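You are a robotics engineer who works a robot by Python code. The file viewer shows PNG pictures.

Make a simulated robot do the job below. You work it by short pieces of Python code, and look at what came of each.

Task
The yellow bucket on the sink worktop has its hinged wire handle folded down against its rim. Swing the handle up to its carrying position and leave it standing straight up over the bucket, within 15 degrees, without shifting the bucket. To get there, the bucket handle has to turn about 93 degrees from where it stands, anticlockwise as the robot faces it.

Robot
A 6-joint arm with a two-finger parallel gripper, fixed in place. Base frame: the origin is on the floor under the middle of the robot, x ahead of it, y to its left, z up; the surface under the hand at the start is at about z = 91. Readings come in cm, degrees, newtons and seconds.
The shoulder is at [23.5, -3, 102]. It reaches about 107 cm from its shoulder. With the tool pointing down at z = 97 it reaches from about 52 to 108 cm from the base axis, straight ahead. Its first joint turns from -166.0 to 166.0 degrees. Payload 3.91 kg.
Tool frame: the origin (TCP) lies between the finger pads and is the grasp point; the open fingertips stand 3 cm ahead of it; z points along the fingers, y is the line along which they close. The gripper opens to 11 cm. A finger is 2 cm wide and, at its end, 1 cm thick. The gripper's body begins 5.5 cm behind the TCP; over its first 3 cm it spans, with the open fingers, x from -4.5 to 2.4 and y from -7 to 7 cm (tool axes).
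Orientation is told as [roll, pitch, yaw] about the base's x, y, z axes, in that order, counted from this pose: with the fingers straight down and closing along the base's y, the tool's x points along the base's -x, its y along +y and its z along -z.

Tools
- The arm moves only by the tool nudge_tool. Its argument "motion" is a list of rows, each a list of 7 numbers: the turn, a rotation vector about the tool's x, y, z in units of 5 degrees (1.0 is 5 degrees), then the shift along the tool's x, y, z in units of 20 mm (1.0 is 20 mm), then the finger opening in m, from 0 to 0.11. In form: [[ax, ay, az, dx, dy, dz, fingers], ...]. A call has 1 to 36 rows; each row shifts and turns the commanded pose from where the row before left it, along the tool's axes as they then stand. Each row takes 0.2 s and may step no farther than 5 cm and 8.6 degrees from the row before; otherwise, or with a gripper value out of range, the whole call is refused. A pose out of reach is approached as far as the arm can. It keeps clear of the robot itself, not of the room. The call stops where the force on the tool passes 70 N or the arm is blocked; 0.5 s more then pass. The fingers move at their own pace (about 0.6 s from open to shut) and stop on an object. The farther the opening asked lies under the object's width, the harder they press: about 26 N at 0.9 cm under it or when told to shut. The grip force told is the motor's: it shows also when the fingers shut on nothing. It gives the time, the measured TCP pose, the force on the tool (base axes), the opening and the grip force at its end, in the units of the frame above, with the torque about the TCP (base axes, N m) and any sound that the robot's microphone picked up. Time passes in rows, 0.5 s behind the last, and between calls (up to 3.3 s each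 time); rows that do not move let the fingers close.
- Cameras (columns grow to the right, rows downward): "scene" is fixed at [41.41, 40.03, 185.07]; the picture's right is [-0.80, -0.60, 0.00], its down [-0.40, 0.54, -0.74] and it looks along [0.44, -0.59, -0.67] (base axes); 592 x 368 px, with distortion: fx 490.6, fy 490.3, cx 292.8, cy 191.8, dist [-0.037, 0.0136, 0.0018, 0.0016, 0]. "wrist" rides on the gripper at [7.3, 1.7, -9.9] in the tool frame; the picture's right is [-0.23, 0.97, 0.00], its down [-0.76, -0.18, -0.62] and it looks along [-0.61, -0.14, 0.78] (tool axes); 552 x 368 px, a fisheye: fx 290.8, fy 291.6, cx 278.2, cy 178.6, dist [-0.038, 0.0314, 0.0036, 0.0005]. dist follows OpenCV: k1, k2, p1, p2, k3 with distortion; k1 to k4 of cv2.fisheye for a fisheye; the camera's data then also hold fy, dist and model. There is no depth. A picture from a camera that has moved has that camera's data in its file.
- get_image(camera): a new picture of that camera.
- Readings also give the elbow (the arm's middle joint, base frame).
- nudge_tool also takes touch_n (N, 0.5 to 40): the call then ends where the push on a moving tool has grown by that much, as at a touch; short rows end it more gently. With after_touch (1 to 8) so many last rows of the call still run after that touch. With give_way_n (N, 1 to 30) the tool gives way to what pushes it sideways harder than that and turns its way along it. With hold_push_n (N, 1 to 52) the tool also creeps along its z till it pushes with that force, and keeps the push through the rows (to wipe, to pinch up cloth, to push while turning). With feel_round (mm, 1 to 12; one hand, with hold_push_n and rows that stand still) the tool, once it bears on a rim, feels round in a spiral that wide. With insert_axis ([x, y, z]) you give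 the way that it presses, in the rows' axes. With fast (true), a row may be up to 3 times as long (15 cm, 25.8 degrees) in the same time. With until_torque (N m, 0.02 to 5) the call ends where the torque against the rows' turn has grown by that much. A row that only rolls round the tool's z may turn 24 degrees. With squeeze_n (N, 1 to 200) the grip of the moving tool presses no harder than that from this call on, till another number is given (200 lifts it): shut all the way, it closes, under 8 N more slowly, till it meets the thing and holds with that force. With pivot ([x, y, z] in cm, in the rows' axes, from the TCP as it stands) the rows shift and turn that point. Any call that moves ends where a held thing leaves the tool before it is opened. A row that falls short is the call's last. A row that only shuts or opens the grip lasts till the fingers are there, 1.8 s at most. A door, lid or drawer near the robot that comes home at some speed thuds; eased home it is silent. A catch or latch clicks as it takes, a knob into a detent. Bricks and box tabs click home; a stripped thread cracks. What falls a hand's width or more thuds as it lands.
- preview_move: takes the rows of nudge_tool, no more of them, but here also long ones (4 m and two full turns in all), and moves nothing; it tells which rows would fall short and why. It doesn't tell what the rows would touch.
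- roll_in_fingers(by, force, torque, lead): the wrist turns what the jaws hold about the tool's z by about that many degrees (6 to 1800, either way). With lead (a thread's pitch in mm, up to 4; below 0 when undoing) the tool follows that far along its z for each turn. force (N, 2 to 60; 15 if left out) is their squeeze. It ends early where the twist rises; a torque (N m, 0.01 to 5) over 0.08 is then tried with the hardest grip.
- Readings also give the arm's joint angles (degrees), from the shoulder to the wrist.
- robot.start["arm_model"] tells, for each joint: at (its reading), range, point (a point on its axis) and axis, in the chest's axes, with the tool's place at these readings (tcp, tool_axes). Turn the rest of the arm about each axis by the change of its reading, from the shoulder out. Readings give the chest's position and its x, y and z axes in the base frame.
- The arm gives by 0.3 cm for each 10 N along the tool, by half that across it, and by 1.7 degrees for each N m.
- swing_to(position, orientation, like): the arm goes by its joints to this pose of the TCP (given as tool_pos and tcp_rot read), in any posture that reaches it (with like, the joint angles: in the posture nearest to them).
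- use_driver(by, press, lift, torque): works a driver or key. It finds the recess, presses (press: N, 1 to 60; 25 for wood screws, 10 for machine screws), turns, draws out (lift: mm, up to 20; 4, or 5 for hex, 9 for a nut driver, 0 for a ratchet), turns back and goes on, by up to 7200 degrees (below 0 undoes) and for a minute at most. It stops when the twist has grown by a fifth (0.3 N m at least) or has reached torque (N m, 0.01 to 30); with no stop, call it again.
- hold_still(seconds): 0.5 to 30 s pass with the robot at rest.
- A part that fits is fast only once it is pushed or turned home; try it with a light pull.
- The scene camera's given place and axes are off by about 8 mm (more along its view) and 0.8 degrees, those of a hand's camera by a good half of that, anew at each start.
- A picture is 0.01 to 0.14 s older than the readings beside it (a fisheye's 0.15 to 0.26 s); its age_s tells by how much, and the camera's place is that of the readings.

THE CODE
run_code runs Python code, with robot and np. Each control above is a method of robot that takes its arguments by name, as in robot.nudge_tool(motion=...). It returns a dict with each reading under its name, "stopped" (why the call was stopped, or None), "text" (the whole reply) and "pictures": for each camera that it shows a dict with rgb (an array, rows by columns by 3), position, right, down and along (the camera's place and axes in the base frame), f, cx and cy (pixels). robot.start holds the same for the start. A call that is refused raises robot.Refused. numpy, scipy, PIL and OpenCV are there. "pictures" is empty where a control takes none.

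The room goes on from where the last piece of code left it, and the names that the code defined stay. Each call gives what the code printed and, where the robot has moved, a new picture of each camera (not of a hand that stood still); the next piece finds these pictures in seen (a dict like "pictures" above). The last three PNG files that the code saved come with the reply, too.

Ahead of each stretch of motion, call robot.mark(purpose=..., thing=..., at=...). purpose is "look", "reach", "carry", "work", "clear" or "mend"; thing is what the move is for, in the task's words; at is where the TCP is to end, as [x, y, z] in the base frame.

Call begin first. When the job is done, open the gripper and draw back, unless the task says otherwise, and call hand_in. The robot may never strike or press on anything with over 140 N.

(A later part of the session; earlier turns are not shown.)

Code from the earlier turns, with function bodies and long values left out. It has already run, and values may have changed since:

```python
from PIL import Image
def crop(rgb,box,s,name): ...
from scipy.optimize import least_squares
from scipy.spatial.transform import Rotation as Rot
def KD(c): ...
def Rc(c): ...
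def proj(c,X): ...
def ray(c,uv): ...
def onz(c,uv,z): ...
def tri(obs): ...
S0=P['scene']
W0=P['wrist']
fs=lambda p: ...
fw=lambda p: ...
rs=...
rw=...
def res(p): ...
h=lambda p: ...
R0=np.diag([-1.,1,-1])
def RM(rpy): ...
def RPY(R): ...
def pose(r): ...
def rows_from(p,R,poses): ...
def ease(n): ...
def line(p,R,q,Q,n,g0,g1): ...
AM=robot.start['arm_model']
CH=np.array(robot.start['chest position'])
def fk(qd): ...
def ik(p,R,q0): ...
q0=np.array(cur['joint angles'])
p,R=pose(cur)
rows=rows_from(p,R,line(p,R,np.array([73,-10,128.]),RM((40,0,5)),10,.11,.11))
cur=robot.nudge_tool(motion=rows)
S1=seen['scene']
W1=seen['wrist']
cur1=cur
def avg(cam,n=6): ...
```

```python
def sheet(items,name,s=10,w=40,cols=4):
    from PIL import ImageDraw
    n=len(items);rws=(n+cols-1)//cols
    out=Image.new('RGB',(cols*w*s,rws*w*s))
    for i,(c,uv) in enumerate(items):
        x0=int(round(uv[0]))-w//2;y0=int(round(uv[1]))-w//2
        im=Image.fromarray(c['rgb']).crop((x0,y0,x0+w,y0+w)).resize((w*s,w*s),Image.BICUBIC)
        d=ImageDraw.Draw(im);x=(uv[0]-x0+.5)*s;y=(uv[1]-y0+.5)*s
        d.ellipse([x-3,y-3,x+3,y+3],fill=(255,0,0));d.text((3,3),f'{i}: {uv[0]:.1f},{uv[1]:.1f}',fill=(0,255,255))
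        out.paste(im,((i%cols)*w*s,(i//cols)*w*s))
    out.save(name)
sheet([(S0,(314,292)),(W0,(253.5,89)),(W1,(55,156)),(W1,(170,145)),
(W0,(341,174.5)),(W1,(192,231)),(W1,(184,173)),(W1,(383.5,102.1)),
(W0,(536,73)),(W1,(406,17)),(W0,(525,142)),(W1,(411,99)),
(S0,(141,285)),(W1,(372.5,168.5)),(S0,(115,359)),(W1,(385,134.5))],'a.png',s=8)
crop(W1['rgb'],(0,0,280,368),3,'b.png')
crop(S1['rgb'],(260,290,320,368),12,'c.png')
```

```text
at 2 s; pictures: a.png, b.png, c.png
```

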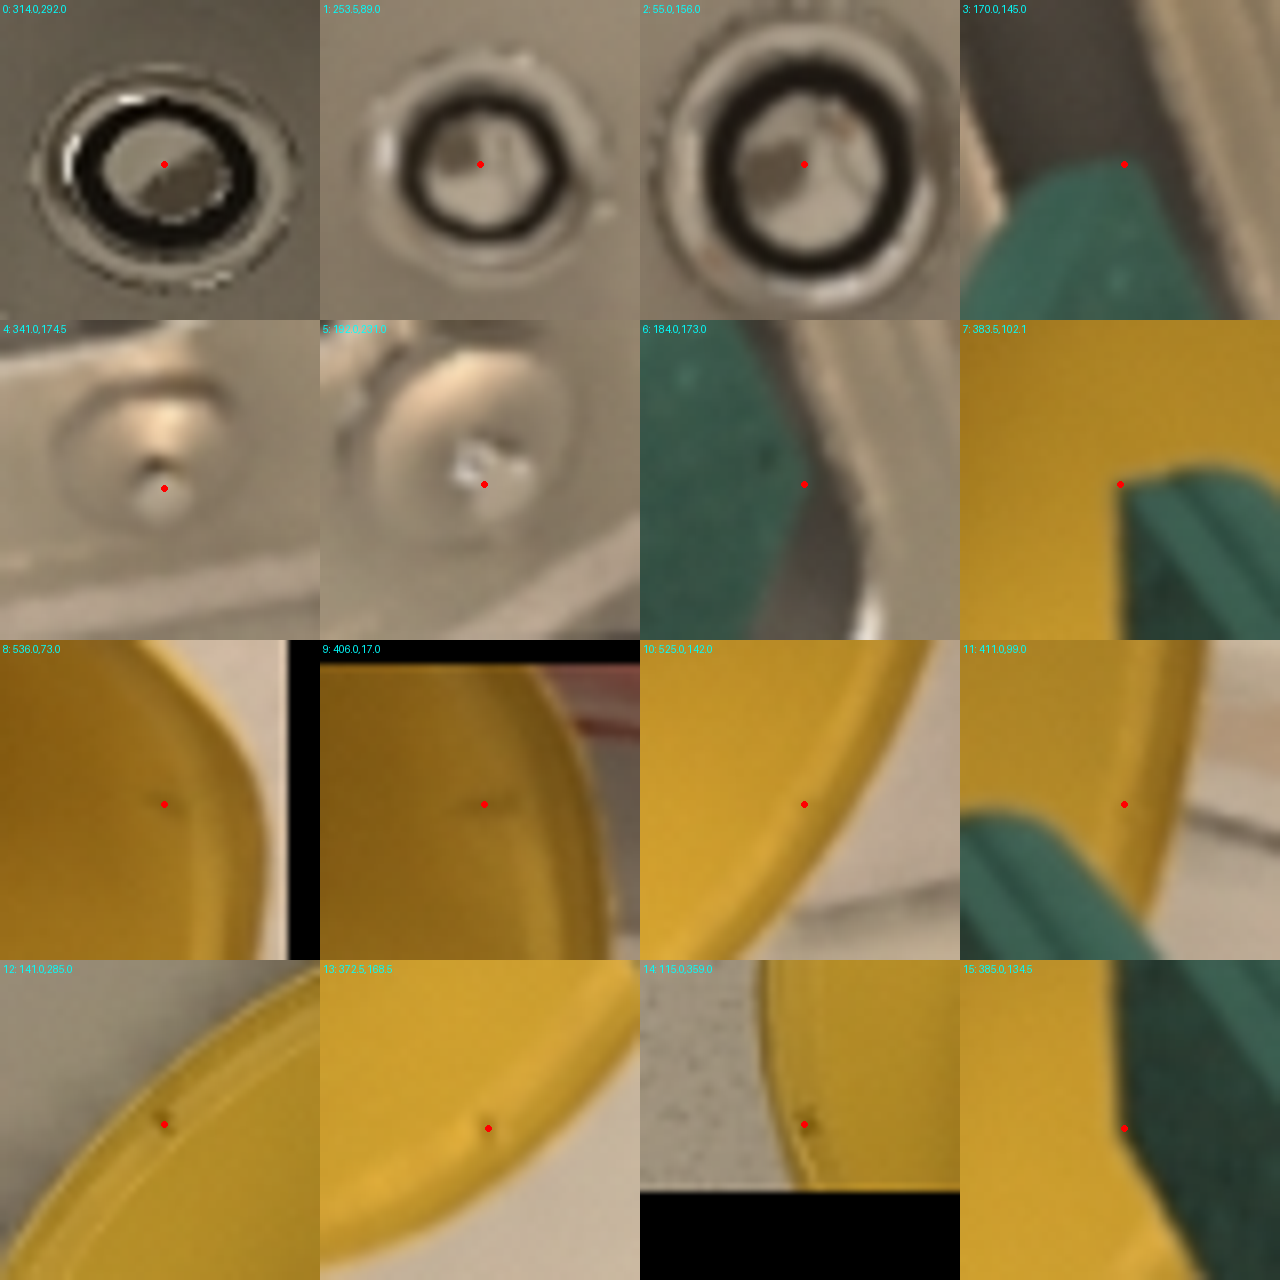

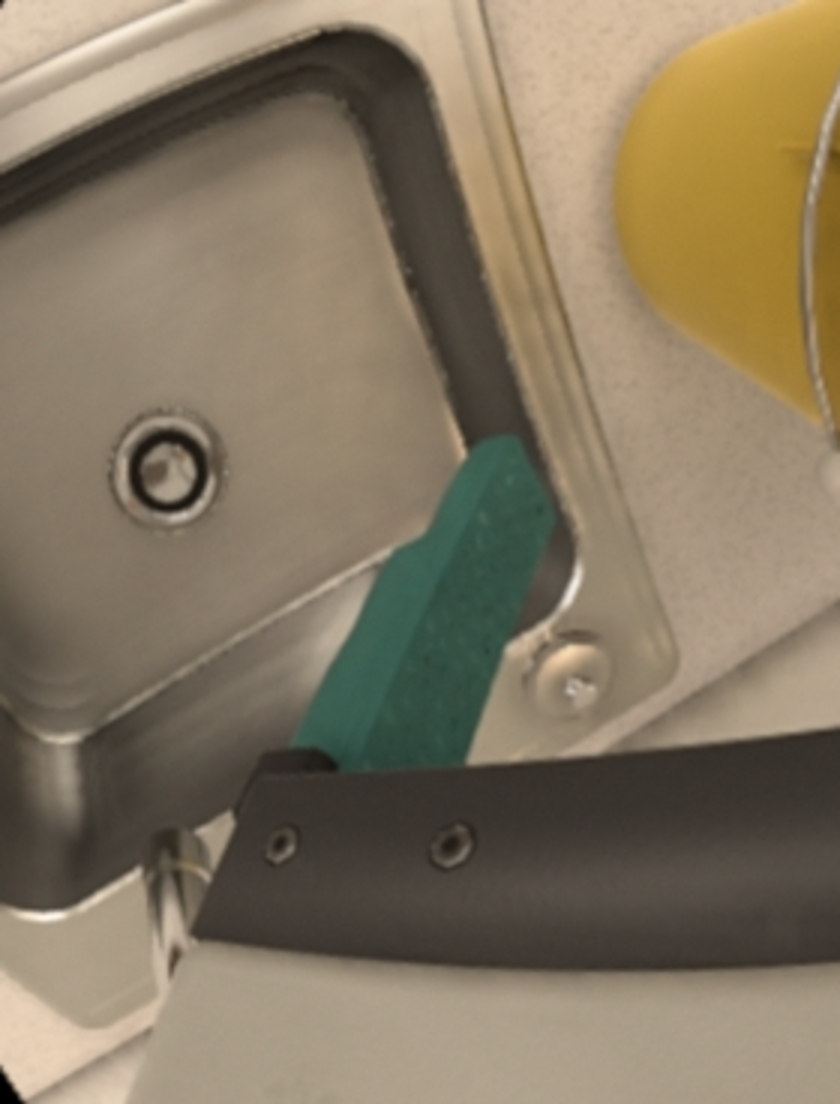

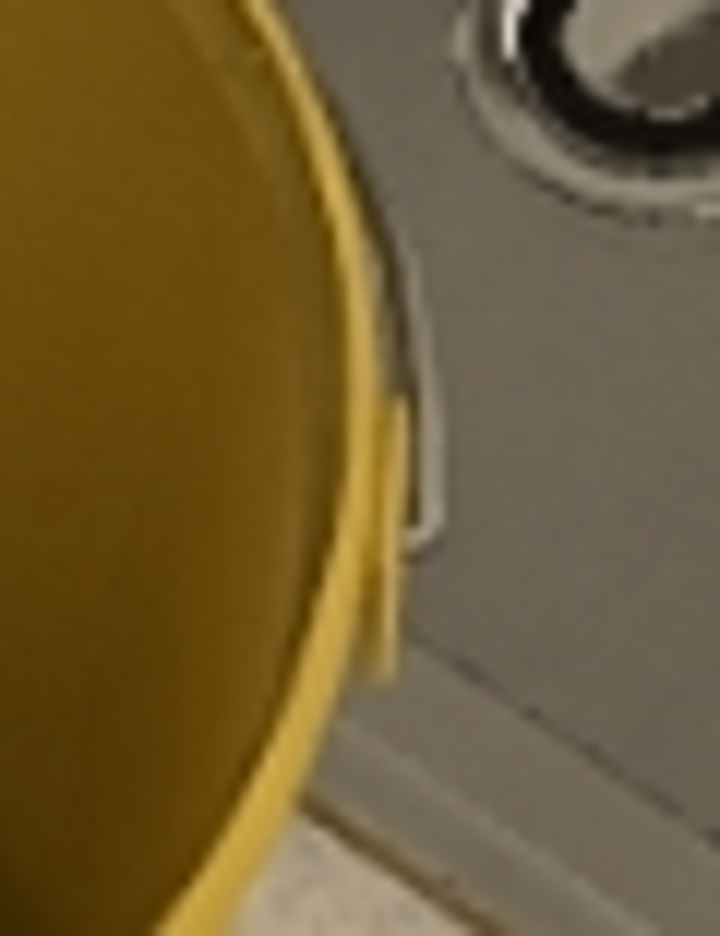

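```python
def corr(c,x):
    d=dict(c);R=Rc(c);d['position']=c['position']+x[:3]@R
    R2=Rot.from_rotvec(np.radians(x[3:6])).as_matrix()@R
    d['right'],d['down'],d['along']=R2;return d
cr=lambda o,s,p:np.array(p,float)/s+o-0.5
a1=lambda p:cr([240,0],5,p); b1=lambda p:cr([255,110],10,p)
CAM={'S':S0,'W0':W0,'W1':W1}
POSE={0:pose(robot.start),1:pose(cur1)}
feats={'drain':[('S',(314.1,293.2)),('W0',(254.2,89.3)),('W1',(55.3,156.3))],
'plug':[('W0',(340.7,175.5)),('W1',(194.5,231.5))],
'mark':[('W0',(536,73)),('W1',(406,17))],
'spout':[('S',(316.3,189)),('W0',(240,174.5)),('W1',(58,283))],
'sinkfar':[('S',h([603,321])),('W0',h([380,417])),('W1',(31,342))],
}
fw_={'drain':1,'plug':1,'mark':1,'spout':.3,'sinkfar':.3}
fing=[('W1',1,(1,5.5,3),(383.2,101.8)),('W1',1,(-1,5.5,3),(384.2,135.5)),('W1',1,(1,-5.5,3),(171.5,144)),('W1',1,(-1,-5.5,3),(185,172)),
('S',0,(-1,-5.5,3),cr([350,50],6,(378,530))),('S',0,(1,-5.5,3),cr([350,50],6,(443,557))),('S',1,(-1,-5.5,3),cr([270,130],10,(445,850))),('S',1,(1,-5.5,3),cr([270,130],10,(547,893)))]
rim={'S':fs([[120,690],[100,570],[160,365],[230,275],[310,210],[400,168],[500,140],[620,131],[720,144],[800,174],[900,232],[965,315],[1000,400],[1008,480],[990,600],[945,690]]),
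'W0':fw([[620,170],[700,185],[870,560],[825,680],[750,785],[650,870],[560,925]]),
'W1':a1([[500,940],[600,915],[700,850],[770,772],[880,565],[905,440]])}
rimin={'W1':a1([[412,0],[345,110],[300,250],[279,400],[282,560],[305,720]]),'W0':fw([[228,550],[265,430],[335,340],[430,262],[540,205]])}
wire={'W1':a1([[278,0],[228,85],[183,190],[155,310],[145,430],[150,560],[165,650],[185,715]]),
'W0':fw([[320,258],[270,310],[225,365],[190,430],[168,490]]),
'S':cr([260,290],12,[[428,450],[415,340],[392,255]])}
def hframe(m):
    cx,cy,zr,Rr,zp,yaw,th,Ra,Rb,Rs,Ls=m
    a=np.array([np.cos(np.radians(yaw)),np.sin(np.radians(yaw)),0]);u=np.array([a[1],-a[0],0])
    v=u*np.cos(np.radians(th))+np.array([0,0,1])*np.sin(np.radians(th))
    return np.array([cx,cy,zp]),a,u,v
def curve_d(c,pts,X):
    # signed px distance to projected curve
    Q=proj(c,X);out=[];rng=[]
    for p in pts:
        i=np.argmin(np.linalg.norm(Q[1:-1]-p,axis=1))+1;t=Q[i+1]-Q[i-1];t/=np.linalg.norm(t)
        e=p-Q[i];out.append(t[0]*e[1]-t[1]*e[0]);rng.append(np.linalg.norm(X[i]-c['position']))
    return np.array(out),np.array(rng)
tt=np.linspace(0,2*np.pi,721);t2=np.linspace(0,np.pi,361)
slv=[('W1',-1,b1([243,470])),('W1',1,b1([595,775]))]
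piv=[('S',cr([260,290],12,(430,535))),('W0',fw([355,224]))]
def resid(x,show=False):
    C={k:corr(c,x[:6] if k=='S' else x[6:12]) for k,c in CAM.items()}
    m=x[12:23];bead=x[23];F=x[24:].reshape(-1,3);o={}
    o['prior']=np.r_[x[:3]/[.45,.45,.8],x[3:6]/.5,x[6:9]/[.3,.3,.45],x[9:12]/.3,(bead-.4)/.15,(m[6]+3)/.5]
    for X,(n,ob) in zip(F,feats.items()):
        o[n]=np.concatenate([proj(C[k],X)[0]-uv for k,uv in ob])*fw_.get(n,1)
    o['fing']=np.concatenate([(proj(C[k],POSE[i][0]+POSE[i][1]@np.array(t))[0]-uv)*(1 if k=='S' else .5) for k,i,t,uv in fing])
    X=np.c_[m[0]+m[3]*np.cos(tt),m[1]+m[3]*np.sin(tt),m[2]+0*tt]
    for k,pts in rim.items():
        d,rg=curve_d(C[k],pts,X);o['rim'+k]=d-bead*C[k]['f']/rg
    for k,pts in rimin.items():
        d,rg=curve_d(C[k],pts,X);o['rimin'+k]=(d+bead*C[k]['f']/rg)*.7
    c,a,u,v=hframe(m)
    X=c-m[7]*np.cos(t2)[:,None]*a+m[8]*np.sin(t2)[:,None]*v
    for k,pts in wire.items(): o['wire'+k]=curve_d(C[k],pts,X)[0]*.7
    o['piv']=np.concatenate([proj(C[k],c-m[7]*a)[0]-uv for k,uv in piv])
    o['slv']=np.concatenate([proj(C[k],c+m[9]*v+s*m[10]*a)[0]-uv for k,s,uv in slv])
    if show:
        for k,v in o.items():print(k,v.round(1))
    return np.concatenate(list(o.values()))
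F0=[tri([(CAM[k],uv) for k,uv in ob])[0] for ob in feats.values()]
x0=np.r_[np.zeros(12),[78.5,14,116,14,113.5,30,-3,15.5,15.5,15.5,4.5],.4,np.ravel(F0)]
sol=least_squares(resid,x0,loss='soft_l1',diff_step=None);X_=sol.x
resid(X_,True);sd=np.sqrt(np.diag(np.linalg.inv(sol.jac.T@sol.jac)))
print(X_[:12].round(2));print('cx,cy,zr,Rr,zp,yaw,th,Ra,Rb,Rs,Ls,bead',X_[12:24].round(2),sd[12:24].round(2));print(X_[24:].reshape(-1,3).round(1))
```

```text
prior [ 0.2  1.   1.2  1.2 -1.8  0.9  0.1 -0.5  0.7  0.7 -0.8  1.2 -0.6 -0. ]
drain [ 0.1 -0.1  0.1 -0.4  0.1  0.3]
plug [-0.   0.3 -0.1 -0.2]
mark [ 0.  0. -0. -0.]
spout [ 0.1  0.2  0.1  0.3 -0.1 -0. ]
sinkfar [-0.1  0.1  0.1 -0.1 -0.1  0.2]
fing [-0.6 -0.2 -0.5  0.1  0.5 -0.4  0.7  0.  -0.3 -0.1  0.5  0.2  0.1 -0.2
 -0.2 -0.1]
rimS [-0.1 -0.3  0.4  0.9  1.2  0.4 -0.1 -0.5 -0.5 -0.9  0.5  0.1  0.3 -0.1
  0.3  0.1]
rimW0 [-0.1 -0.7  0.7  0.6 -0.1 -1.  -0.1]
rimW1 [-0.  -1.4 -0.8 -0.3  1.4  0.4]
riminW1 [-0.4  0.2  0.  -0.3 -0.5  0.8]
riminW0 [ 0.1  1.8  0.8 -0.4 -0.3]
wireW1 [-0.1 -0.1  0.3  0.1 -0.3 -0.2  0.   0.1]
wireW0 [-0.4 -0.3  0.3  0.2 -0. ]
wireS [ 0.1  0.  -0.1]
piv [-0.3 -0.1  0.2 -0.1]
slv [-0.1  0.2  0.2 -0.2]
[ 0.09  0.43  0.97  0.61 -0.91  0.43  0.02 -0.16  0.32  0.2  -0.24  0.37]
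cx,cy,zr,Rr,zp,yaw,th,Ra,Rb,Rs,Ls,bead [ 77.23  13.67 116.82  13.73 115.2   33.38  -3.01  14.68  14.71  14.63
   4.09   0.31] [0.16 0.22 0.23 0.12 0.23 0.49 0.45 0.14 0.19 0.14 0.14 0.08]
[[ 82.1 -27.7  74.2]
 [100.5  -9.2  95.6]
 [ 69.9  24.2 115.9]
 [ 83.6 -27.9 111.2]
 [104.6 -51.9  93.5]]
at 2 s; pictures: none, as the robot has not moved
```

```python
Sc=corr(S0,X_[:6])
tp=cr([230,90],6,[[130,600],[120,300],[150,190],[230,150],[330,175],[440,260],[510,400],[522,590]])
d=ray(Sc,tp);TAP=Sc['position']+d*((-27.8-Sc['position'][1])/d[:,1])[:,None];print(TAP.round(1))
M=X_[12:23].copy();Z=np.array([0,0,1.])
def toolR(pitch,psi,M):
    c,a,u,v=hframe(M);p=np.radians(pitch);s=np.radians(psi)
    y=-np.sin(p)*u+np.cos(p)*Z;z=np.cos(s)*(-np.cos(p)*u-np.sin(p)*Z)+np.sin(s)*a
    return np.c_[np.cross(y,z),y,z]
c,a,u,v=hframe(M)
Rh=toolR(40,10,M);G0=5.5
T=c+M[9]*v-2.0*a-0.05*u-1.7*Z
ph=T-3*Rh[:,2]+G0/2*Rh[:,1];pp=ph-3.5*Rh[:,2]
print(ph,pp,RPY(Rh))
p,R=pose(cur);L=line(p,R,pp,Rh,10,.11,G0/100)
q=np.array(cur['joint angles'])
def rimd(X): return np.hypot(np.linalg.norm(X[:,:2]-M[:2],axis=1)-M[3],X[:,2]-M[2])-.31
def fpts(p,R,g):
    t=np.array([[x,s*(g/2+y),z] for x in(-1,-.5,0,.5,1) for s in(-1,1) for y in(0,.5,1) for z in np.arange(3,-5,-.25)]);return p+t@R.T
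for pq,Q,g in L+[(ph,Rh,G0/100)]:
    q,_=ik(pq,Q,q);w=fk(q)[2][5];print(pq.round(1),q.round(0),'wrist-tap',np.linalg.norm(TAP-w,axis=1).min().round(1),'rim',rimd(fpts(pq,Q,g*100)).min().round(2))
rows=rows_from(p,R,L);print(robot.preview_move(motion=rows)['text'])
```

```text
[[102.8 -27.8 100.5]
 [102.5 -27.8 116.3]
 [100.7 -27.8 122.1]
 [ 96.9 -27.8 125.5]
 [ 92.5 -27.8 126.3]
 [ 87.7 -27.8 124.8]
 [ 84.6 -27.8 120.2]
 [ 83.6 -27.8 111.8]]
[ 83.40447296  -0.28440335 116.73444727] [ 84.34987882  -2.82358095 118.95002505] [50.43131304 -6.40864631 25.69153697]
[ 73.2  -9.8 127.6] [ 21.  10.  -0.  86.  36. 102. -25.] wrist-tap 23.3 rim 12.33
[ 74.   -9.3 126.9] [ 21.  11.   0.  86.  37. 102. -26.] wrist-tap 22.1 rim 11.49
[ 75.3  -8.5 125.9] [ 20.  13.   0.  85.  38. 102. -28.] wrist-tap 20.2 rim 10.18
[ 76.9  -7.5 124.7] [ 18.  16.  -0.  83.  38. 102. -30.] wrist-tap 18.1 rim 8.48
[ 78.6  -6.4 123.4] [ 17.  19.   0.  81.  39. 103. -32.] wrist-tap 16.0 rim 6.84
[ 80.3  -5.4 122.1] [ 15.  22.   0.  79.  40. 103. -35.] wrist-tap 14.3 rim 5.45
[ 81.9  -4.4 120.9] [ 14.  25.   0.  77.  41. 104. -37.] wrist-tap 13.1 rim 4.22
[ 83.2  -3.6 119.9] [ 13.  27.   0.  75.  42. 105. -38.] wrist-tap 12.4 rim 3.03
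[ 84.   -3.  119.2] [ 13.  29.   0.  73.  42. 106. -39.] wrist-tap 12.0 rim 2.23
[ 84.3  -2.8 119. ] [ 12.  30.  -0.  73.  43. 106. -40.] wrist-tap 11.9 rim 1.93
[ 83.4  -0.3 116.7] [ 10.  28.   0.  78.  43. 102. -41.] wrist-tap 13.6 rim 1.25
every row is in reach
at 2 s; pictures: scene, wrist
```

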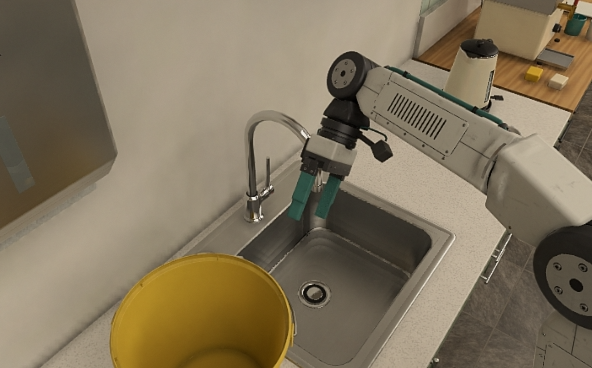

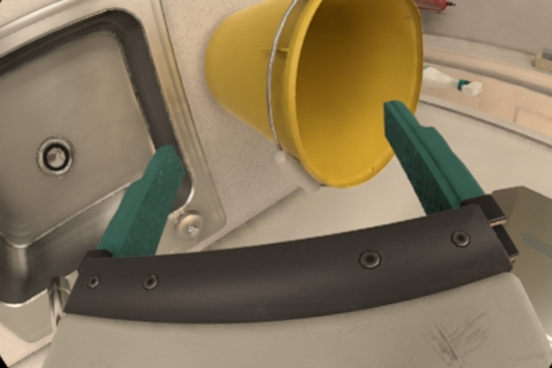

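```python
robot.mark(purpose='reach',thing='bucket handle',at=pp.round(1).tolist())
cur=robot.nudge_tool(motion=rows);print(cur['text']);cur2=cur
```

```text
time_s: 5.0
tool_pos: [84.51, -2.68, 119.23]
tcp_rot: [50.5, -6.6, 25.9]
contact_force: [0.1, -0.1, -0.1]
moment: [-0.01, -0.01, -0.03]
opening: 5.64
gripper_force: 0.0
joint angles: [12.3, 30.1, 0.0, 72.2, 42.8, 106.0, -39.8]
elbow: [47.94, -8.41, 137.14]
joints allow a turn about the tool's z of: [210.0, -130.0]
chest position: [23.58, -0.08, 102.03]
chest axes: [[1.0, 0.0, 0.0], [0.0, 1.0, 0.0], [0.0, 0.0, 1.0]]
at 5 s; pictures: scene, wrist
```

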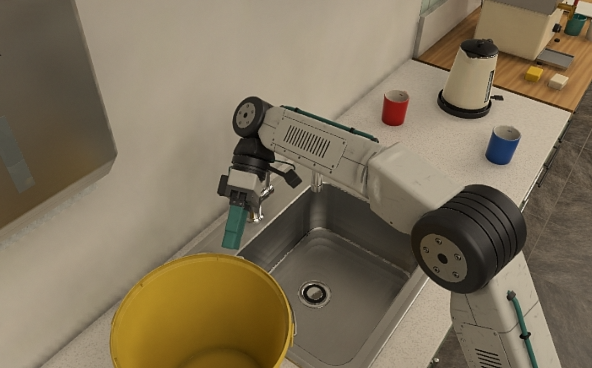

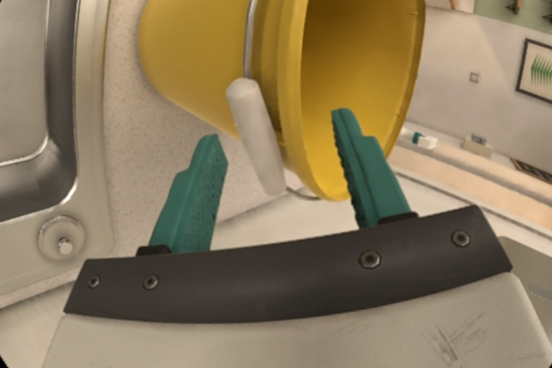

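```python
from PIL import ImageDraw
W2=seen['wrist'];S2=seen['scene']
g=robot.get_image(camera='wrist');print(g['text'],W2['position'],g['pictures']['wrist']['position'],cur['pictures'].get('wrist',{}).get('position'))
def overlay(c,cc,M,box,s,name,extra=None):
    im=Image.fromarray(c['rgb']).crop(box);im=im.resize((im.width*s,im.height*s),Image.BICUBIC);d=ImageDraw.Draw(im)
    C,a,u,v=hframe(M)
    sets=[(np.c_[M[0]+M[3]*np.cos(tt),M[1]+M[3]*np.sin(tt),M[2]+0*tt][::6],'blue'),((C-M[7]*np.cos(t2)[:,None]*a+M[8]*np.sin(t2)[:,None]*v)[::6],'red'),(C+M[9]*v+np.linspace(-1,1,9)[:,None]*M[10]*a,'lime')]
    if extra is not None: sets.append((extra,'magenta'))
    for X,col in sets:
        for x,y in (proj(cc,X)-box[:2]+.5)*s: d.ellipse([x-2,y-2,x+2,y+2],fill=col)
    im.save(name)
overlay(W2,corr(W2,X_[6:12]),M,(180,0,440,220),5,'a.png')
crop(W2['rgb'],(195,65,355,215),7,'b.png')
crop(W2['rgb'],(30,205,100,275),8,'c.png')
```

```text
taken [ 79.82 -12.13 125.78] [ 79.82 -12.13 125.78] None
at 5 s; pictures: a.png, b.png, c.png
```

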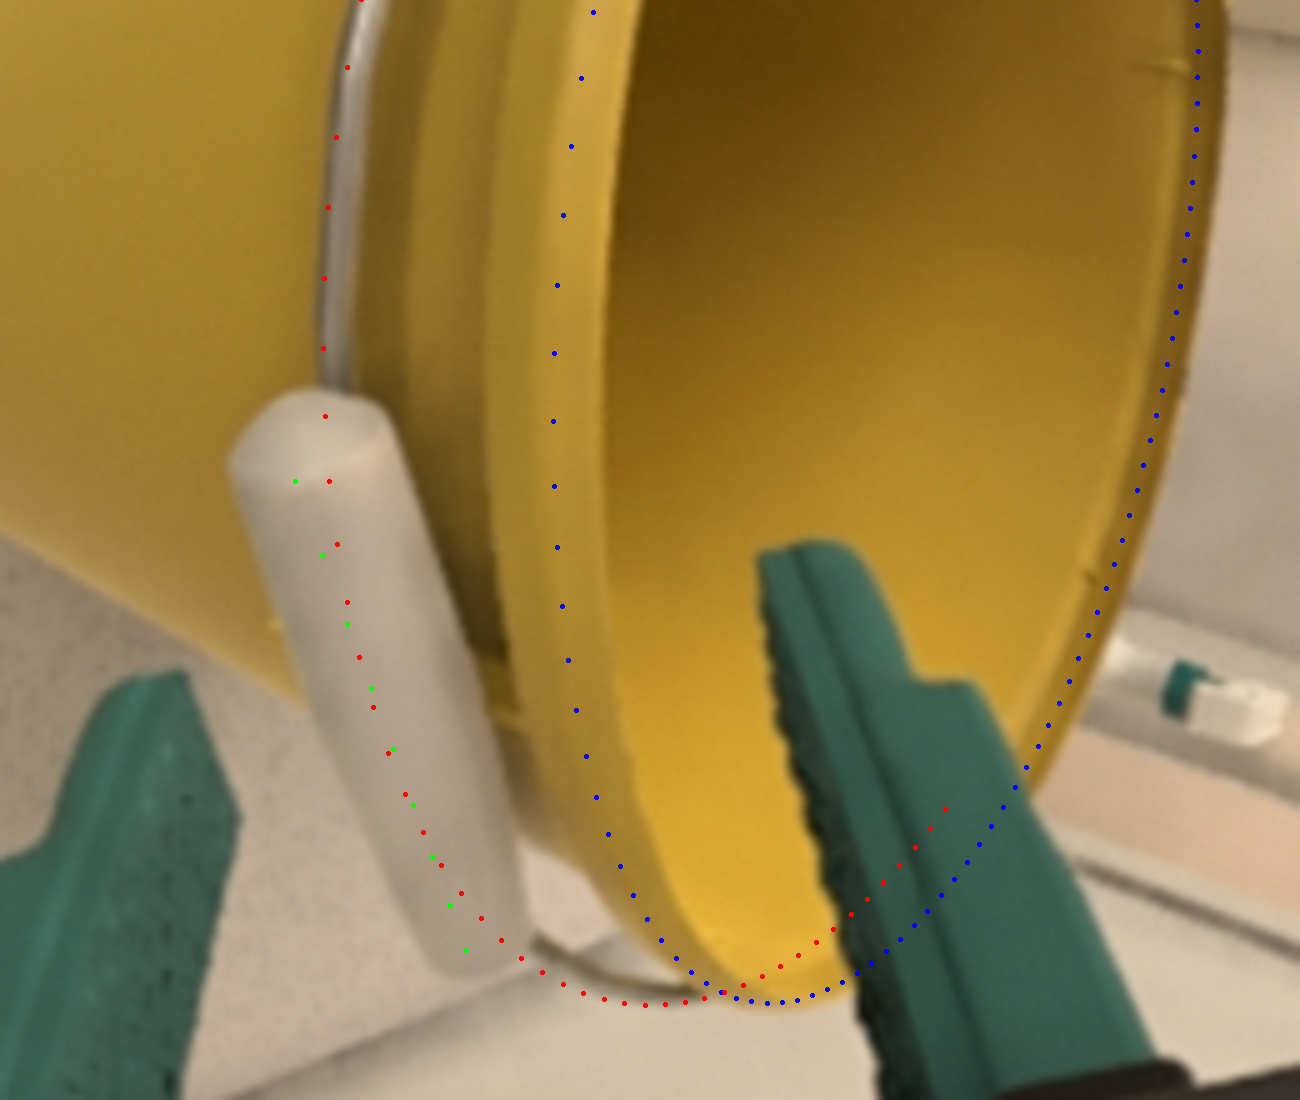

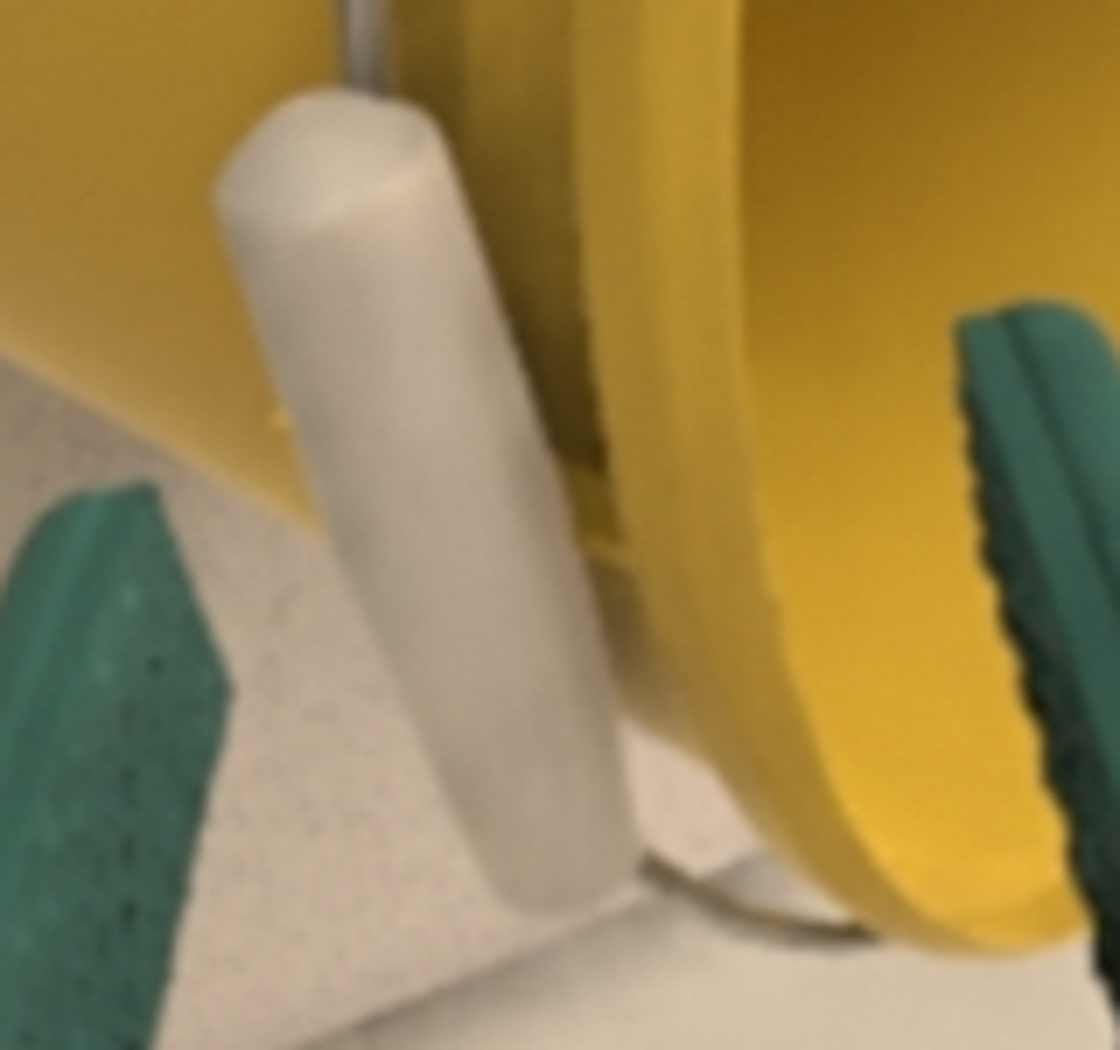

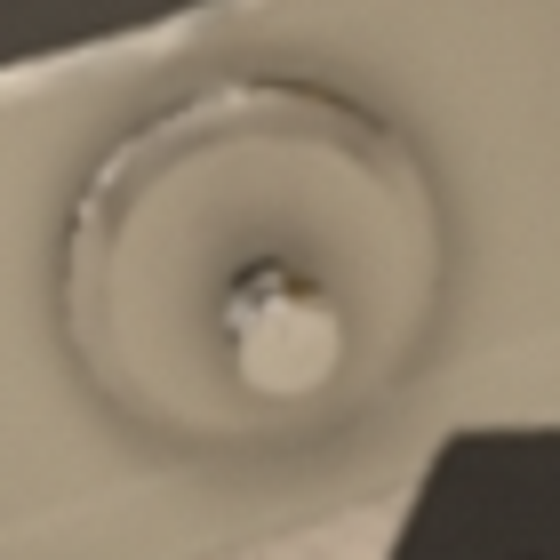

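```python
a2=lambda p:cr([180,0],5,p); b2=lambda p:cr([195,65],7,p)
CAM['W2']=W2;POSE[2]=pose(cur2)
feats['plug'].append(('W2',cr([30,205],8,(287,347))))
fing+= [('W2',2,(1,-2.82,3),b2((155,482))),('W2',2,(-1,-2.82,3),b2((234,690))),('W2',2,(1,2.82,3),b2((953,320)))]
rim['W2']=a2([[780,1012],[850,997],[1050,765],[1105,650],[1160,500],[1200,320],[1222,130]])
rimin['W2']=a2([[642,5],[620,150],[605,350],[605,550],[632,750],[675,890]])
wire['W2']=np.r_[a2([[373,5],[350,120],[340,250],[335,360]]),b2([[680,885],[760,927],[840,938]])]
slv+=[('W2',-1,b2((330,160))),('W2',1,b2((568,870)))]
sol=least_squares(resid,X_,loss='soft_l1');X2=sol.x
resid(X2,True);sd=np.sqrt(np.diag(np.linalg.inv(sol.jac.T@sol.jac)))
print(X2[:12].round(2));print('cx,cy,zr,Rr,zp,yaw,th,Ra,Rb,Rs,Ls,bead',X2[12:24].round(2),sd[12:24].round(2))
M=X2[12:23].copy()
overlay(W2,corr(W2,X2[6:12]),M,(180,0,440,220),5,'a.png')
overlay(S2,corr(S2,X2[:6]),M,(90,200,320,368),5,'b.png')
overlay(W0,corr(W0,X2[6:12]),M,(372,0,552,200),5,'c.png')
```

```text
prior [ 0.8  0.8  2.3  1.2 -1.7  0.8  0.2 -0.3  0.9  0.5 -1.   1.5 -0.9  0.2]
drain [-0.1 -0.   0.1 -0.  -0.2 -0. ]
plug [ 1.1  0.2  0.3 -1.  -0.9  0.4]
mark [ 0.1  0.2 -0.1 -0.1]
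spout [-0.   0.1  0.2  0.3 -0.2 -0.1]
sinkfar [-0.1  0.1  0.2 -0.  -0.2  0.2]
fing [-0.9 -0.9 -0.8 -0.5 -0.2 -1.2  0.1 -0.6 -0.2 -0.2  0.8  0.1 -0.7  0.5
 -0.9  0.7  0.6  1.1  1.1  1.9  0.1  1.3]
rimS [-0.1 -0.3  0.3  0.9  1.2  0.2 -0.3 -0.7 -0.7 -1.2  0.2 -0.2  0.  -0.3
  0.3  0.1]
rimW0 [ 0.2 -0.3  0.8  0.6 -0.1 -1.2 -0.3]
rimW1 [ 0.4 -1.4 -1.1 -0.7  0.7 -0.4]
rimW2 [-0.   0.2 -0.1  0.2  0.9  0.6  0.6]
riminW1 [-0.8  0.   0.1 -0.1 -0.3  1.1]
riminW0 [-0.3  1.5  0.5 -0.6 -0.5]
riminW2 [-0.1 -0.1 -0.   0.3  0.2  0.5]
wireW1 [-0.2 -0.   0.4  0.3  0.   0.1  0.4  0.5]
wireW0 [-0.4 -0.3  0.2  0.1 -0.2]
wireS [ 0.  -0.  -0.2]
wireW2 [-0.3  0.2  0.   0.5 -1.2 -0.6 -0.2]
piv [-0.3 -0.   0.2  0. ]
slv [-0.6 -1.3  0.9 -0.1 -0.7  0.5  0.1 -0.6]
[ 0.37  0.37  1.87  0.6  -0.85  0.4   0.06 -0.08  0.39  0.14 -0.29  0.46]
cx,cy,zr,Rr,zp,yaw,th,Ra,Rb,Rs,Ls,bead [ 76.99  13.32 117.27  13.59 115.61  33.28  -2.91  14.46  14.56  14.46
   4.16   0.27] [0.08 0.16 0.12 0.08 0.16 0.35 0.44 0.1  0.12 0.1  0.09 0.07]
at 5 s; pictures: a.png, b.png, c.png
```

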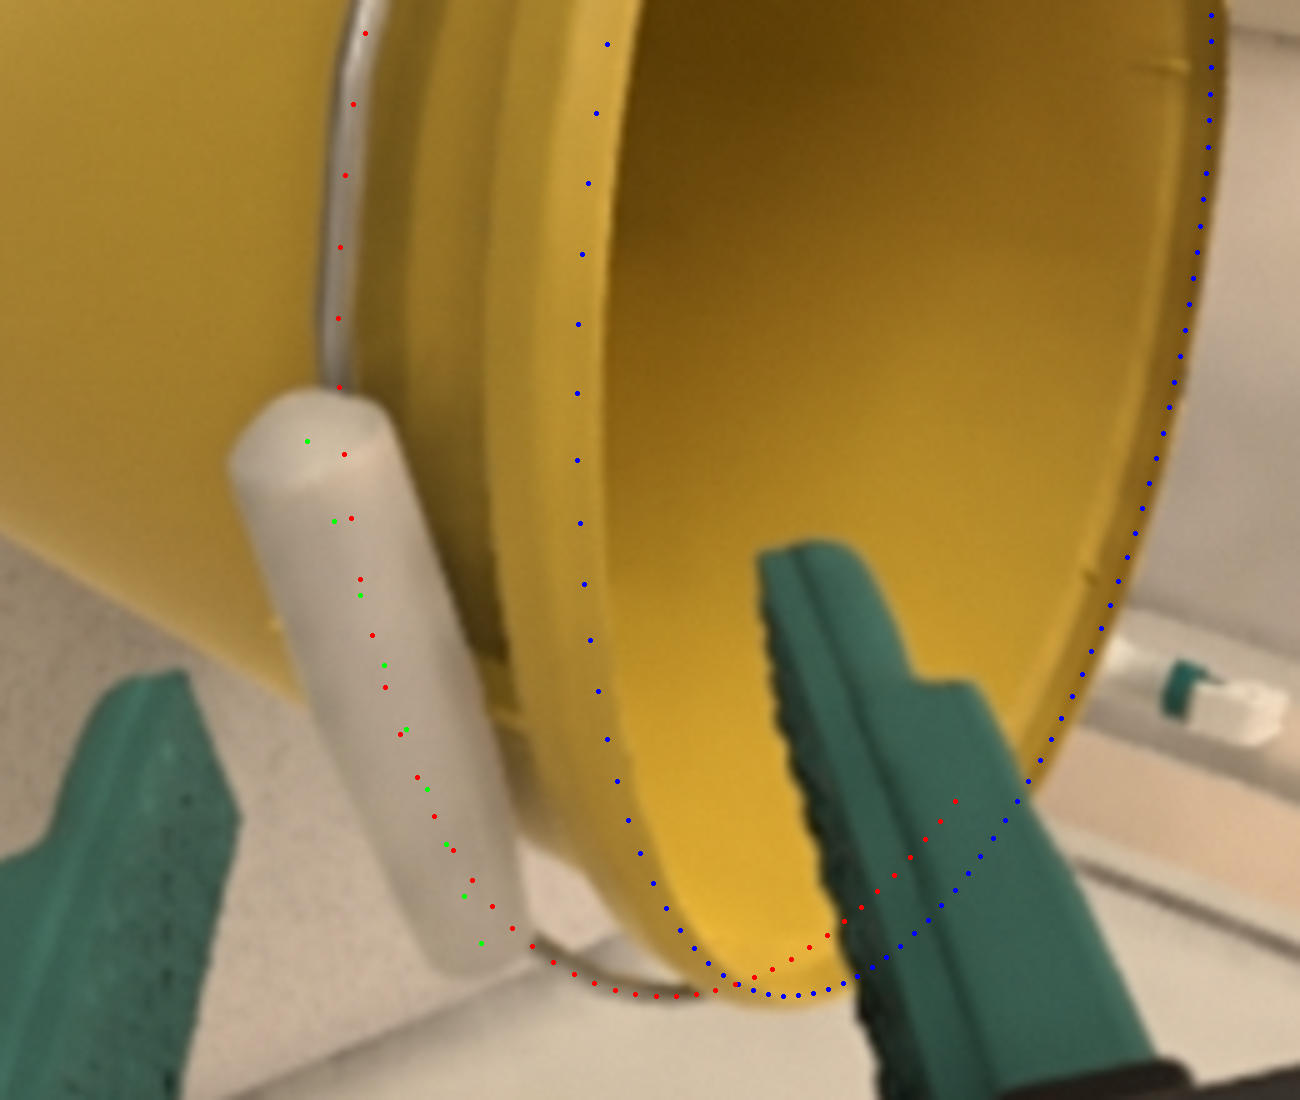

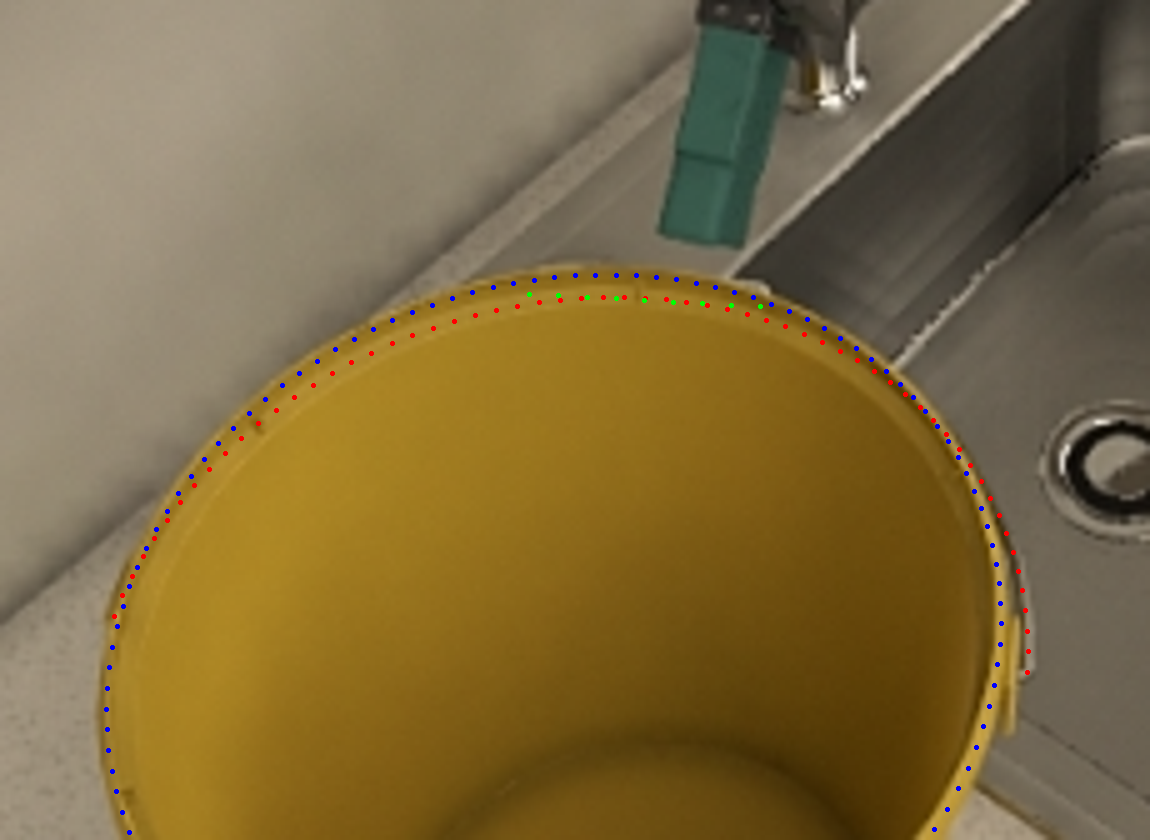

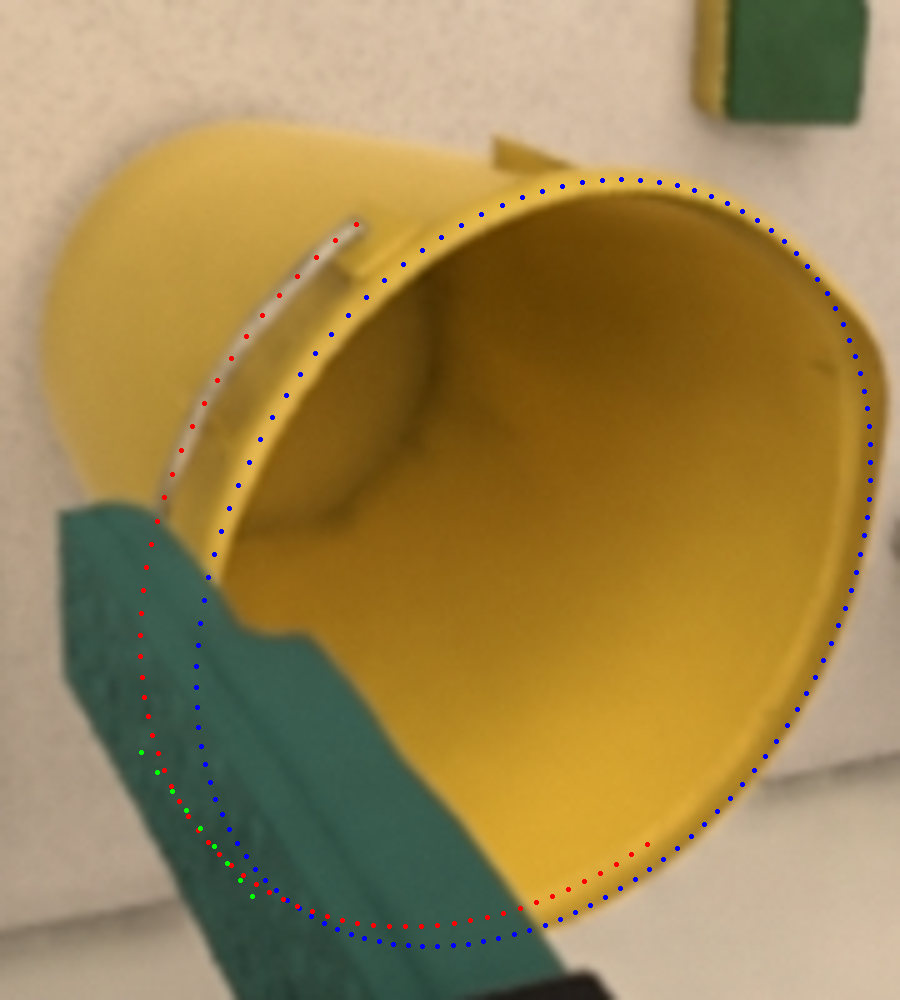

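```python
def apply_rows(p,R,rows):
    for r in rows:
        p=p+R@(np.array(r[3:6])*2);R=R@Rot.from_rotvec(np.array(r[:3])*5,degrees=True).as_matrix()
    return p,R
cmd=apply_rows(np.array([73,-10,128.]),RM((40,0,5)),rows);print(cmd[0],RPY(cmd[1]))
c,a,u,v=hframe(M)
Rh=toolR(40,10,M)
T=c+M[9]*v-2.0*a-0.1*u-1.9*Z
ph=T-3*Rh[:,2]+5.64/2*Rh[:,1];print(ph)
p,R=pose(cur);p=(p+cmd[0])/2
L=line(p,R,ph,Rh,6,.055,.055)
print([rimd(fpts(a_,b_,5.64)).min().round(2) for a_,b_,_ in L])
rows=rows_from(p,R,L)
robot.mark(purpose='reach',thing='bucket handle',at=ph.round(1).tolist())
cur=robot.nudge_tool(motion=rows);print(cur['text']);cur3=cur
cmd=apply_rows(*cmd,rows);print(cmd[0],RPY(cmd[1]))
```

```text
[ 84.4591796   -2.68255656 119.12193018] [50.61924038 -6.48025801 25.970444  ]
[ 82.99559102  -0.42904892 117.03449081]
[np.float64(1.6), np.float64(1.33), np.float64(1.27), np.float64(1.27), np.float64(1.27), np.float64(1.27)]
time_s: 6.6
tool_pos: [82.85, -0.43, 116.94]
tcp_rot: [50.5, -6.2, 25.7]
contact_force: [0.8, 0.0, 0.0]
moment: [-0.01, 0.0, -0.02]
opening: 5.64
gripper_force: 0.2
joint angles: [10.7, 27.9, 0.0, 78.5, 42.6, 102.0, -41.0]
elbow: [46.92, -7.37, 138.25]
joints allow a turn about the tool's z of: [210.0, -130.0]
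chest position: [23.59, -0.08, 102.03]
chest axes: [[1.0, 0.0, -0.0001], [0.0, 1.0, 0.0], [0.0001, 0.0, 1.0]]
[ 82.96092555  -0.43049618 116.98674274] [50.5498394  -6.28825018 25.65341308]
at 7 s; pictures: scene, wrist
```

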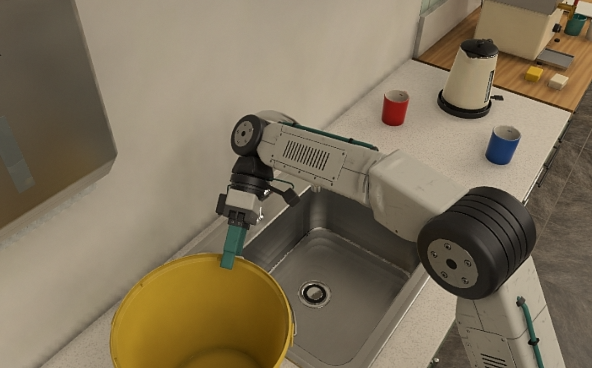

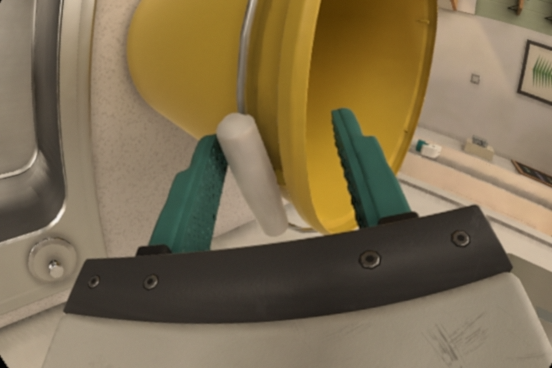

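```python
W3=seen['wrist'];S3=seen['scene']
overlay(W3,corr(W3,X2[6:12]),M,(170,20,440,250),4,'a.png')
def ss(x): x=np.clip(x,0,1);return x*x*(3-2*x)
RS=0.95
def arcpose(th,M):
    # pose with the lower finger's face tangent to the sleeve at handle angle th
    m=M.copy();m[6]=th;c,a,u,v=hframe(m)
    s=ss((th-16)/30)                       # go deeper once over the rim
    pitch=40+50*np.clip((th+3)/93,0,1)**1.6
    psi=10*(1-ss((th-16)/60))
    R=toolR(pitch,psi,M);R_=toolR(pitch,0,M)
    g=5.5
    rel=np.radians(pitch-th)
    d0=(0.12+RS*np.sin(rel))/np.cos(rel)
    depth=d0*(1-s)+1.8*s
    S=c+M[9]*v-2.0*a
    T=S-RS*R[:,1]+depth*R_[:,2]
    return T,R,S
q=np.array(cur['joint angles'])
p,R=pose(cur);Tn=p+3*R[:,2]-2.82*R[:,1];print('tip now',Tn,(Tn-c)@u,(Tn-c)@a)
for th in [-3,0,4,8,12,16,20,25,30,40,50,60,70,80,90]:
    T,Q,S=arcpose(th,M);pq=T-3*Q[:,2]+2.82*Q[:,1];q,_=ik(pq,Q,q)
    print(th,T.round(2),round((T-c)@u,2),pq.round(1),q.round(0),rimd(fpts(pq,Q,5.64)).min().round(2),fk(q)[2][5].round(0))
```

```text
tip now [ 83.02146436   0.23086498 112.87967274] 14.25098532433509 -2.137244972139632
-3 [ 83.13   0.31 113.45] 14.24 [ 82.9  -0.3 117.5] [ 11.  27.   0.  78.  43. 102. -41.] 1.69 [ 88. -15. 130.]
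0 [ 83.18   0.23 114.26] 14.34 [ 83.   -0.4 118.3] [ 11.  27.   0.  78.  43. 103. -40.] 2.27 [ 88. -15. 131.]
4 [ 83.21   0.19 115.34] 14.39 [ 83.   -0.4 119.4] [ 11.  27.  -0.  76.  43. 103. -39.] 1.71 [ 88. -15. 133.]
8 [ 83.2    0.21 116.4 ] 14.37 [ 82.9  -0.4 120.5] [ 10.  26.   0.  76.  42. 104. -38.] 0.9 [ 88. -15. 134.]
12 [ 83.15   0.29 117.44] 14.27 [ 82.9  -0.2 121.5] [ 10.  26.   0.  75.  42. 104. -38.] 0.53 [ 88. -15. 135.]
16 [ 83.05   0.44 118.47] 14.1 [ 82.7   0.  122.5] [ 10.  25.  -0.  74.  41. 104. -37.] 0.95 [ 88. -14. 137.]
20 [ 82.89   0.68 119.43] 13.81 [ 82.5   0.3 123.5] [  9.  24.  -0.  73.  40. 104. -36.] 1.43 [ 87. -13. 138.]
25 [ 82.59   1.13 120.49] 13.26 [ 82.1   0.9 124.6] [  8.  23.  -0.  73.  39. 104. -35.] 2.19 [ 87. -12. 139.]
30 [ 82.2    1.73 121.41] 12.55 [ 81.7   1.7 125.5] [  7.  22.   0.  72.  37. 104. -34.] 3.07 [ 86. -11. 141.]
40 [ 81.29   3.12 123.01] 10.89 [ 80.7   3.4 127.1] [  4.  20.   0.  72.  33. 104. -32.] 4.99 [ 85.  -8. 144.]
50 [ 80.38   4.51 124.65] 9.23 [ 79.7   5.2 128.6] [  1.  18.  -0.  71.  27. 104. -30.] 7.18 [ 84.  -4. 146.]
60 [ 79.37   6.04 126.1 ] 7.39 [ 78.5   7.2 130. ] [ -3.  17.  -0.  70.  21. 103. -27.] 9.35 [ 82.   0. 149.]
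70 [ 78.26   7.74 127.2 ] 5.36 [ 77.2   9.3 130.9] [ -8.  14.   0.  71.  15. 102. -23.] 11.38 [ 80.   5. 151.]
80 [ 77.07   9.55 127.93] 3.19 [ 75.8  11.5 131.3] [-13.  12.   0.  73.   8.  98. -20.] 13.17 [ 77.   9. 152.]
90 [ 75.84  11.43 128.27] 0.95 [ 74.3  13.8 131.3] [-18.   9.   0.  76.  -0.  95. -15.] 12.81 [ 74.  14. 152.]
at 7 s; pictures: a.png
```

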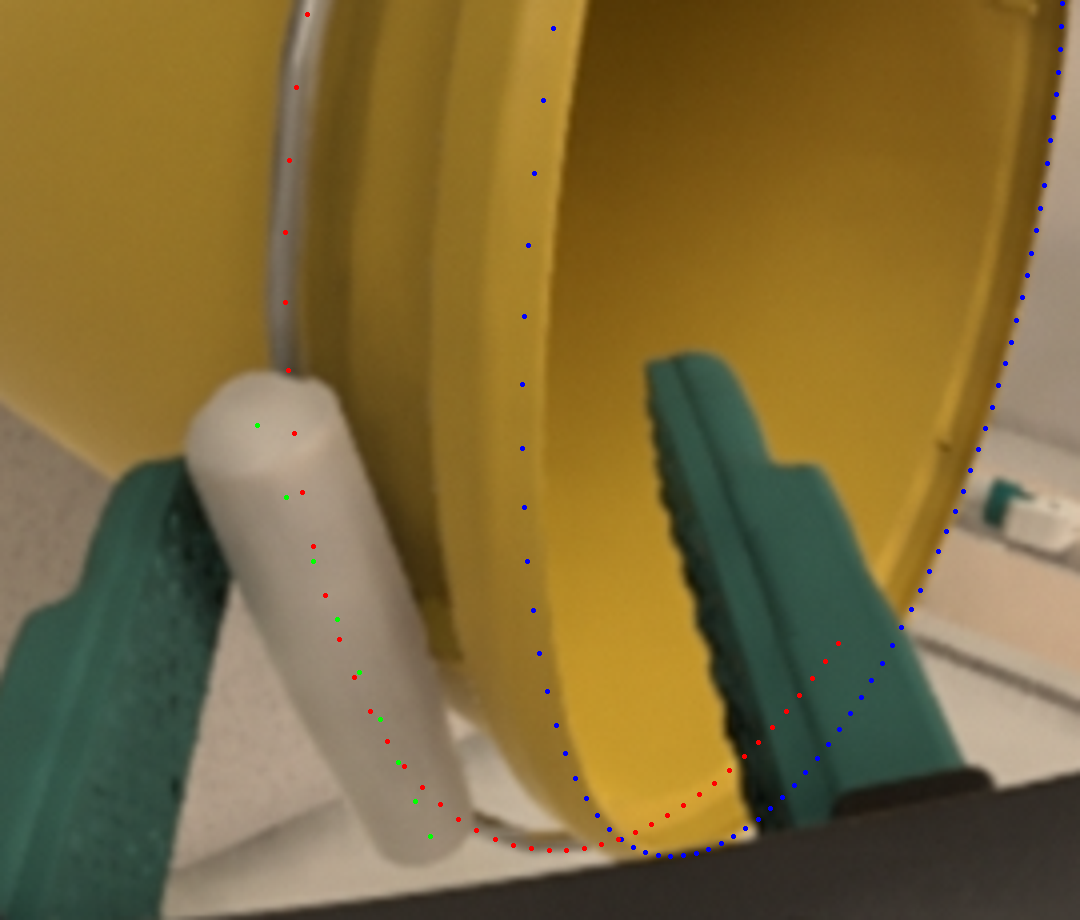

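```python
p,R=cmd
L=[]
for s in ease(14):
    th=-5+35*s
    T,Q,S=arcpose(th,M);L.append((T-3*Q[:,2]+2.82*Q[:,1],Q,.055))
rows=rows_from(p,R,L);print(np.round(rows[:3],2))
robot.mark(purpose='work',thing='bucket handle',at=L[-1][0].round(1).tolist())
cur=robot.nudge_tool(motion=rows,touch_n=5);print(cur['text']);cur4=cur
cmd=apply_rows(*cmd,rows);print(cmd[0],RPY(cmd[1]))
```

```text
[[ 0.03 -0.03 -0.01 -0.01  0.09  0.02  0.06]
 [ 0.    0.    0.   -0.03  0.13 -0.15  0.06]
 [ 0.02  0.   -0.   -0.04  0.21 -0.21  0.06]]
time_s: 11.2
tool_pos: [81.9, 1.67, 125.44]
tcp_rot: [40.9, -6.3, 27.5]
contact_force: [1.3, -0.5, 0.4]
moment: [-0.02, -0.02, 0.01]
opening: 5.64
gripper_force: 0.9
joint angles: [7.2, 22.5, 0.0, 72.1, 37.1, 104.1, -33.8]
elbow: [43.62, -5.29, 140.07]
joints allow a turn about the tool's z of: [200.0, -130.0]
chest position: [23.59, -0.09, 102.03]
chest axes: [[1.0, 0.0, -0.0001], [0.0, 1.0, 0.0], [0.0001, 0.0, 1.0]]
[ 81.70678095   1.66472339 125.49755106] [40.7933321  -6.54756197 27.65513156]
at 11 s; pictures: scene, wrist
```

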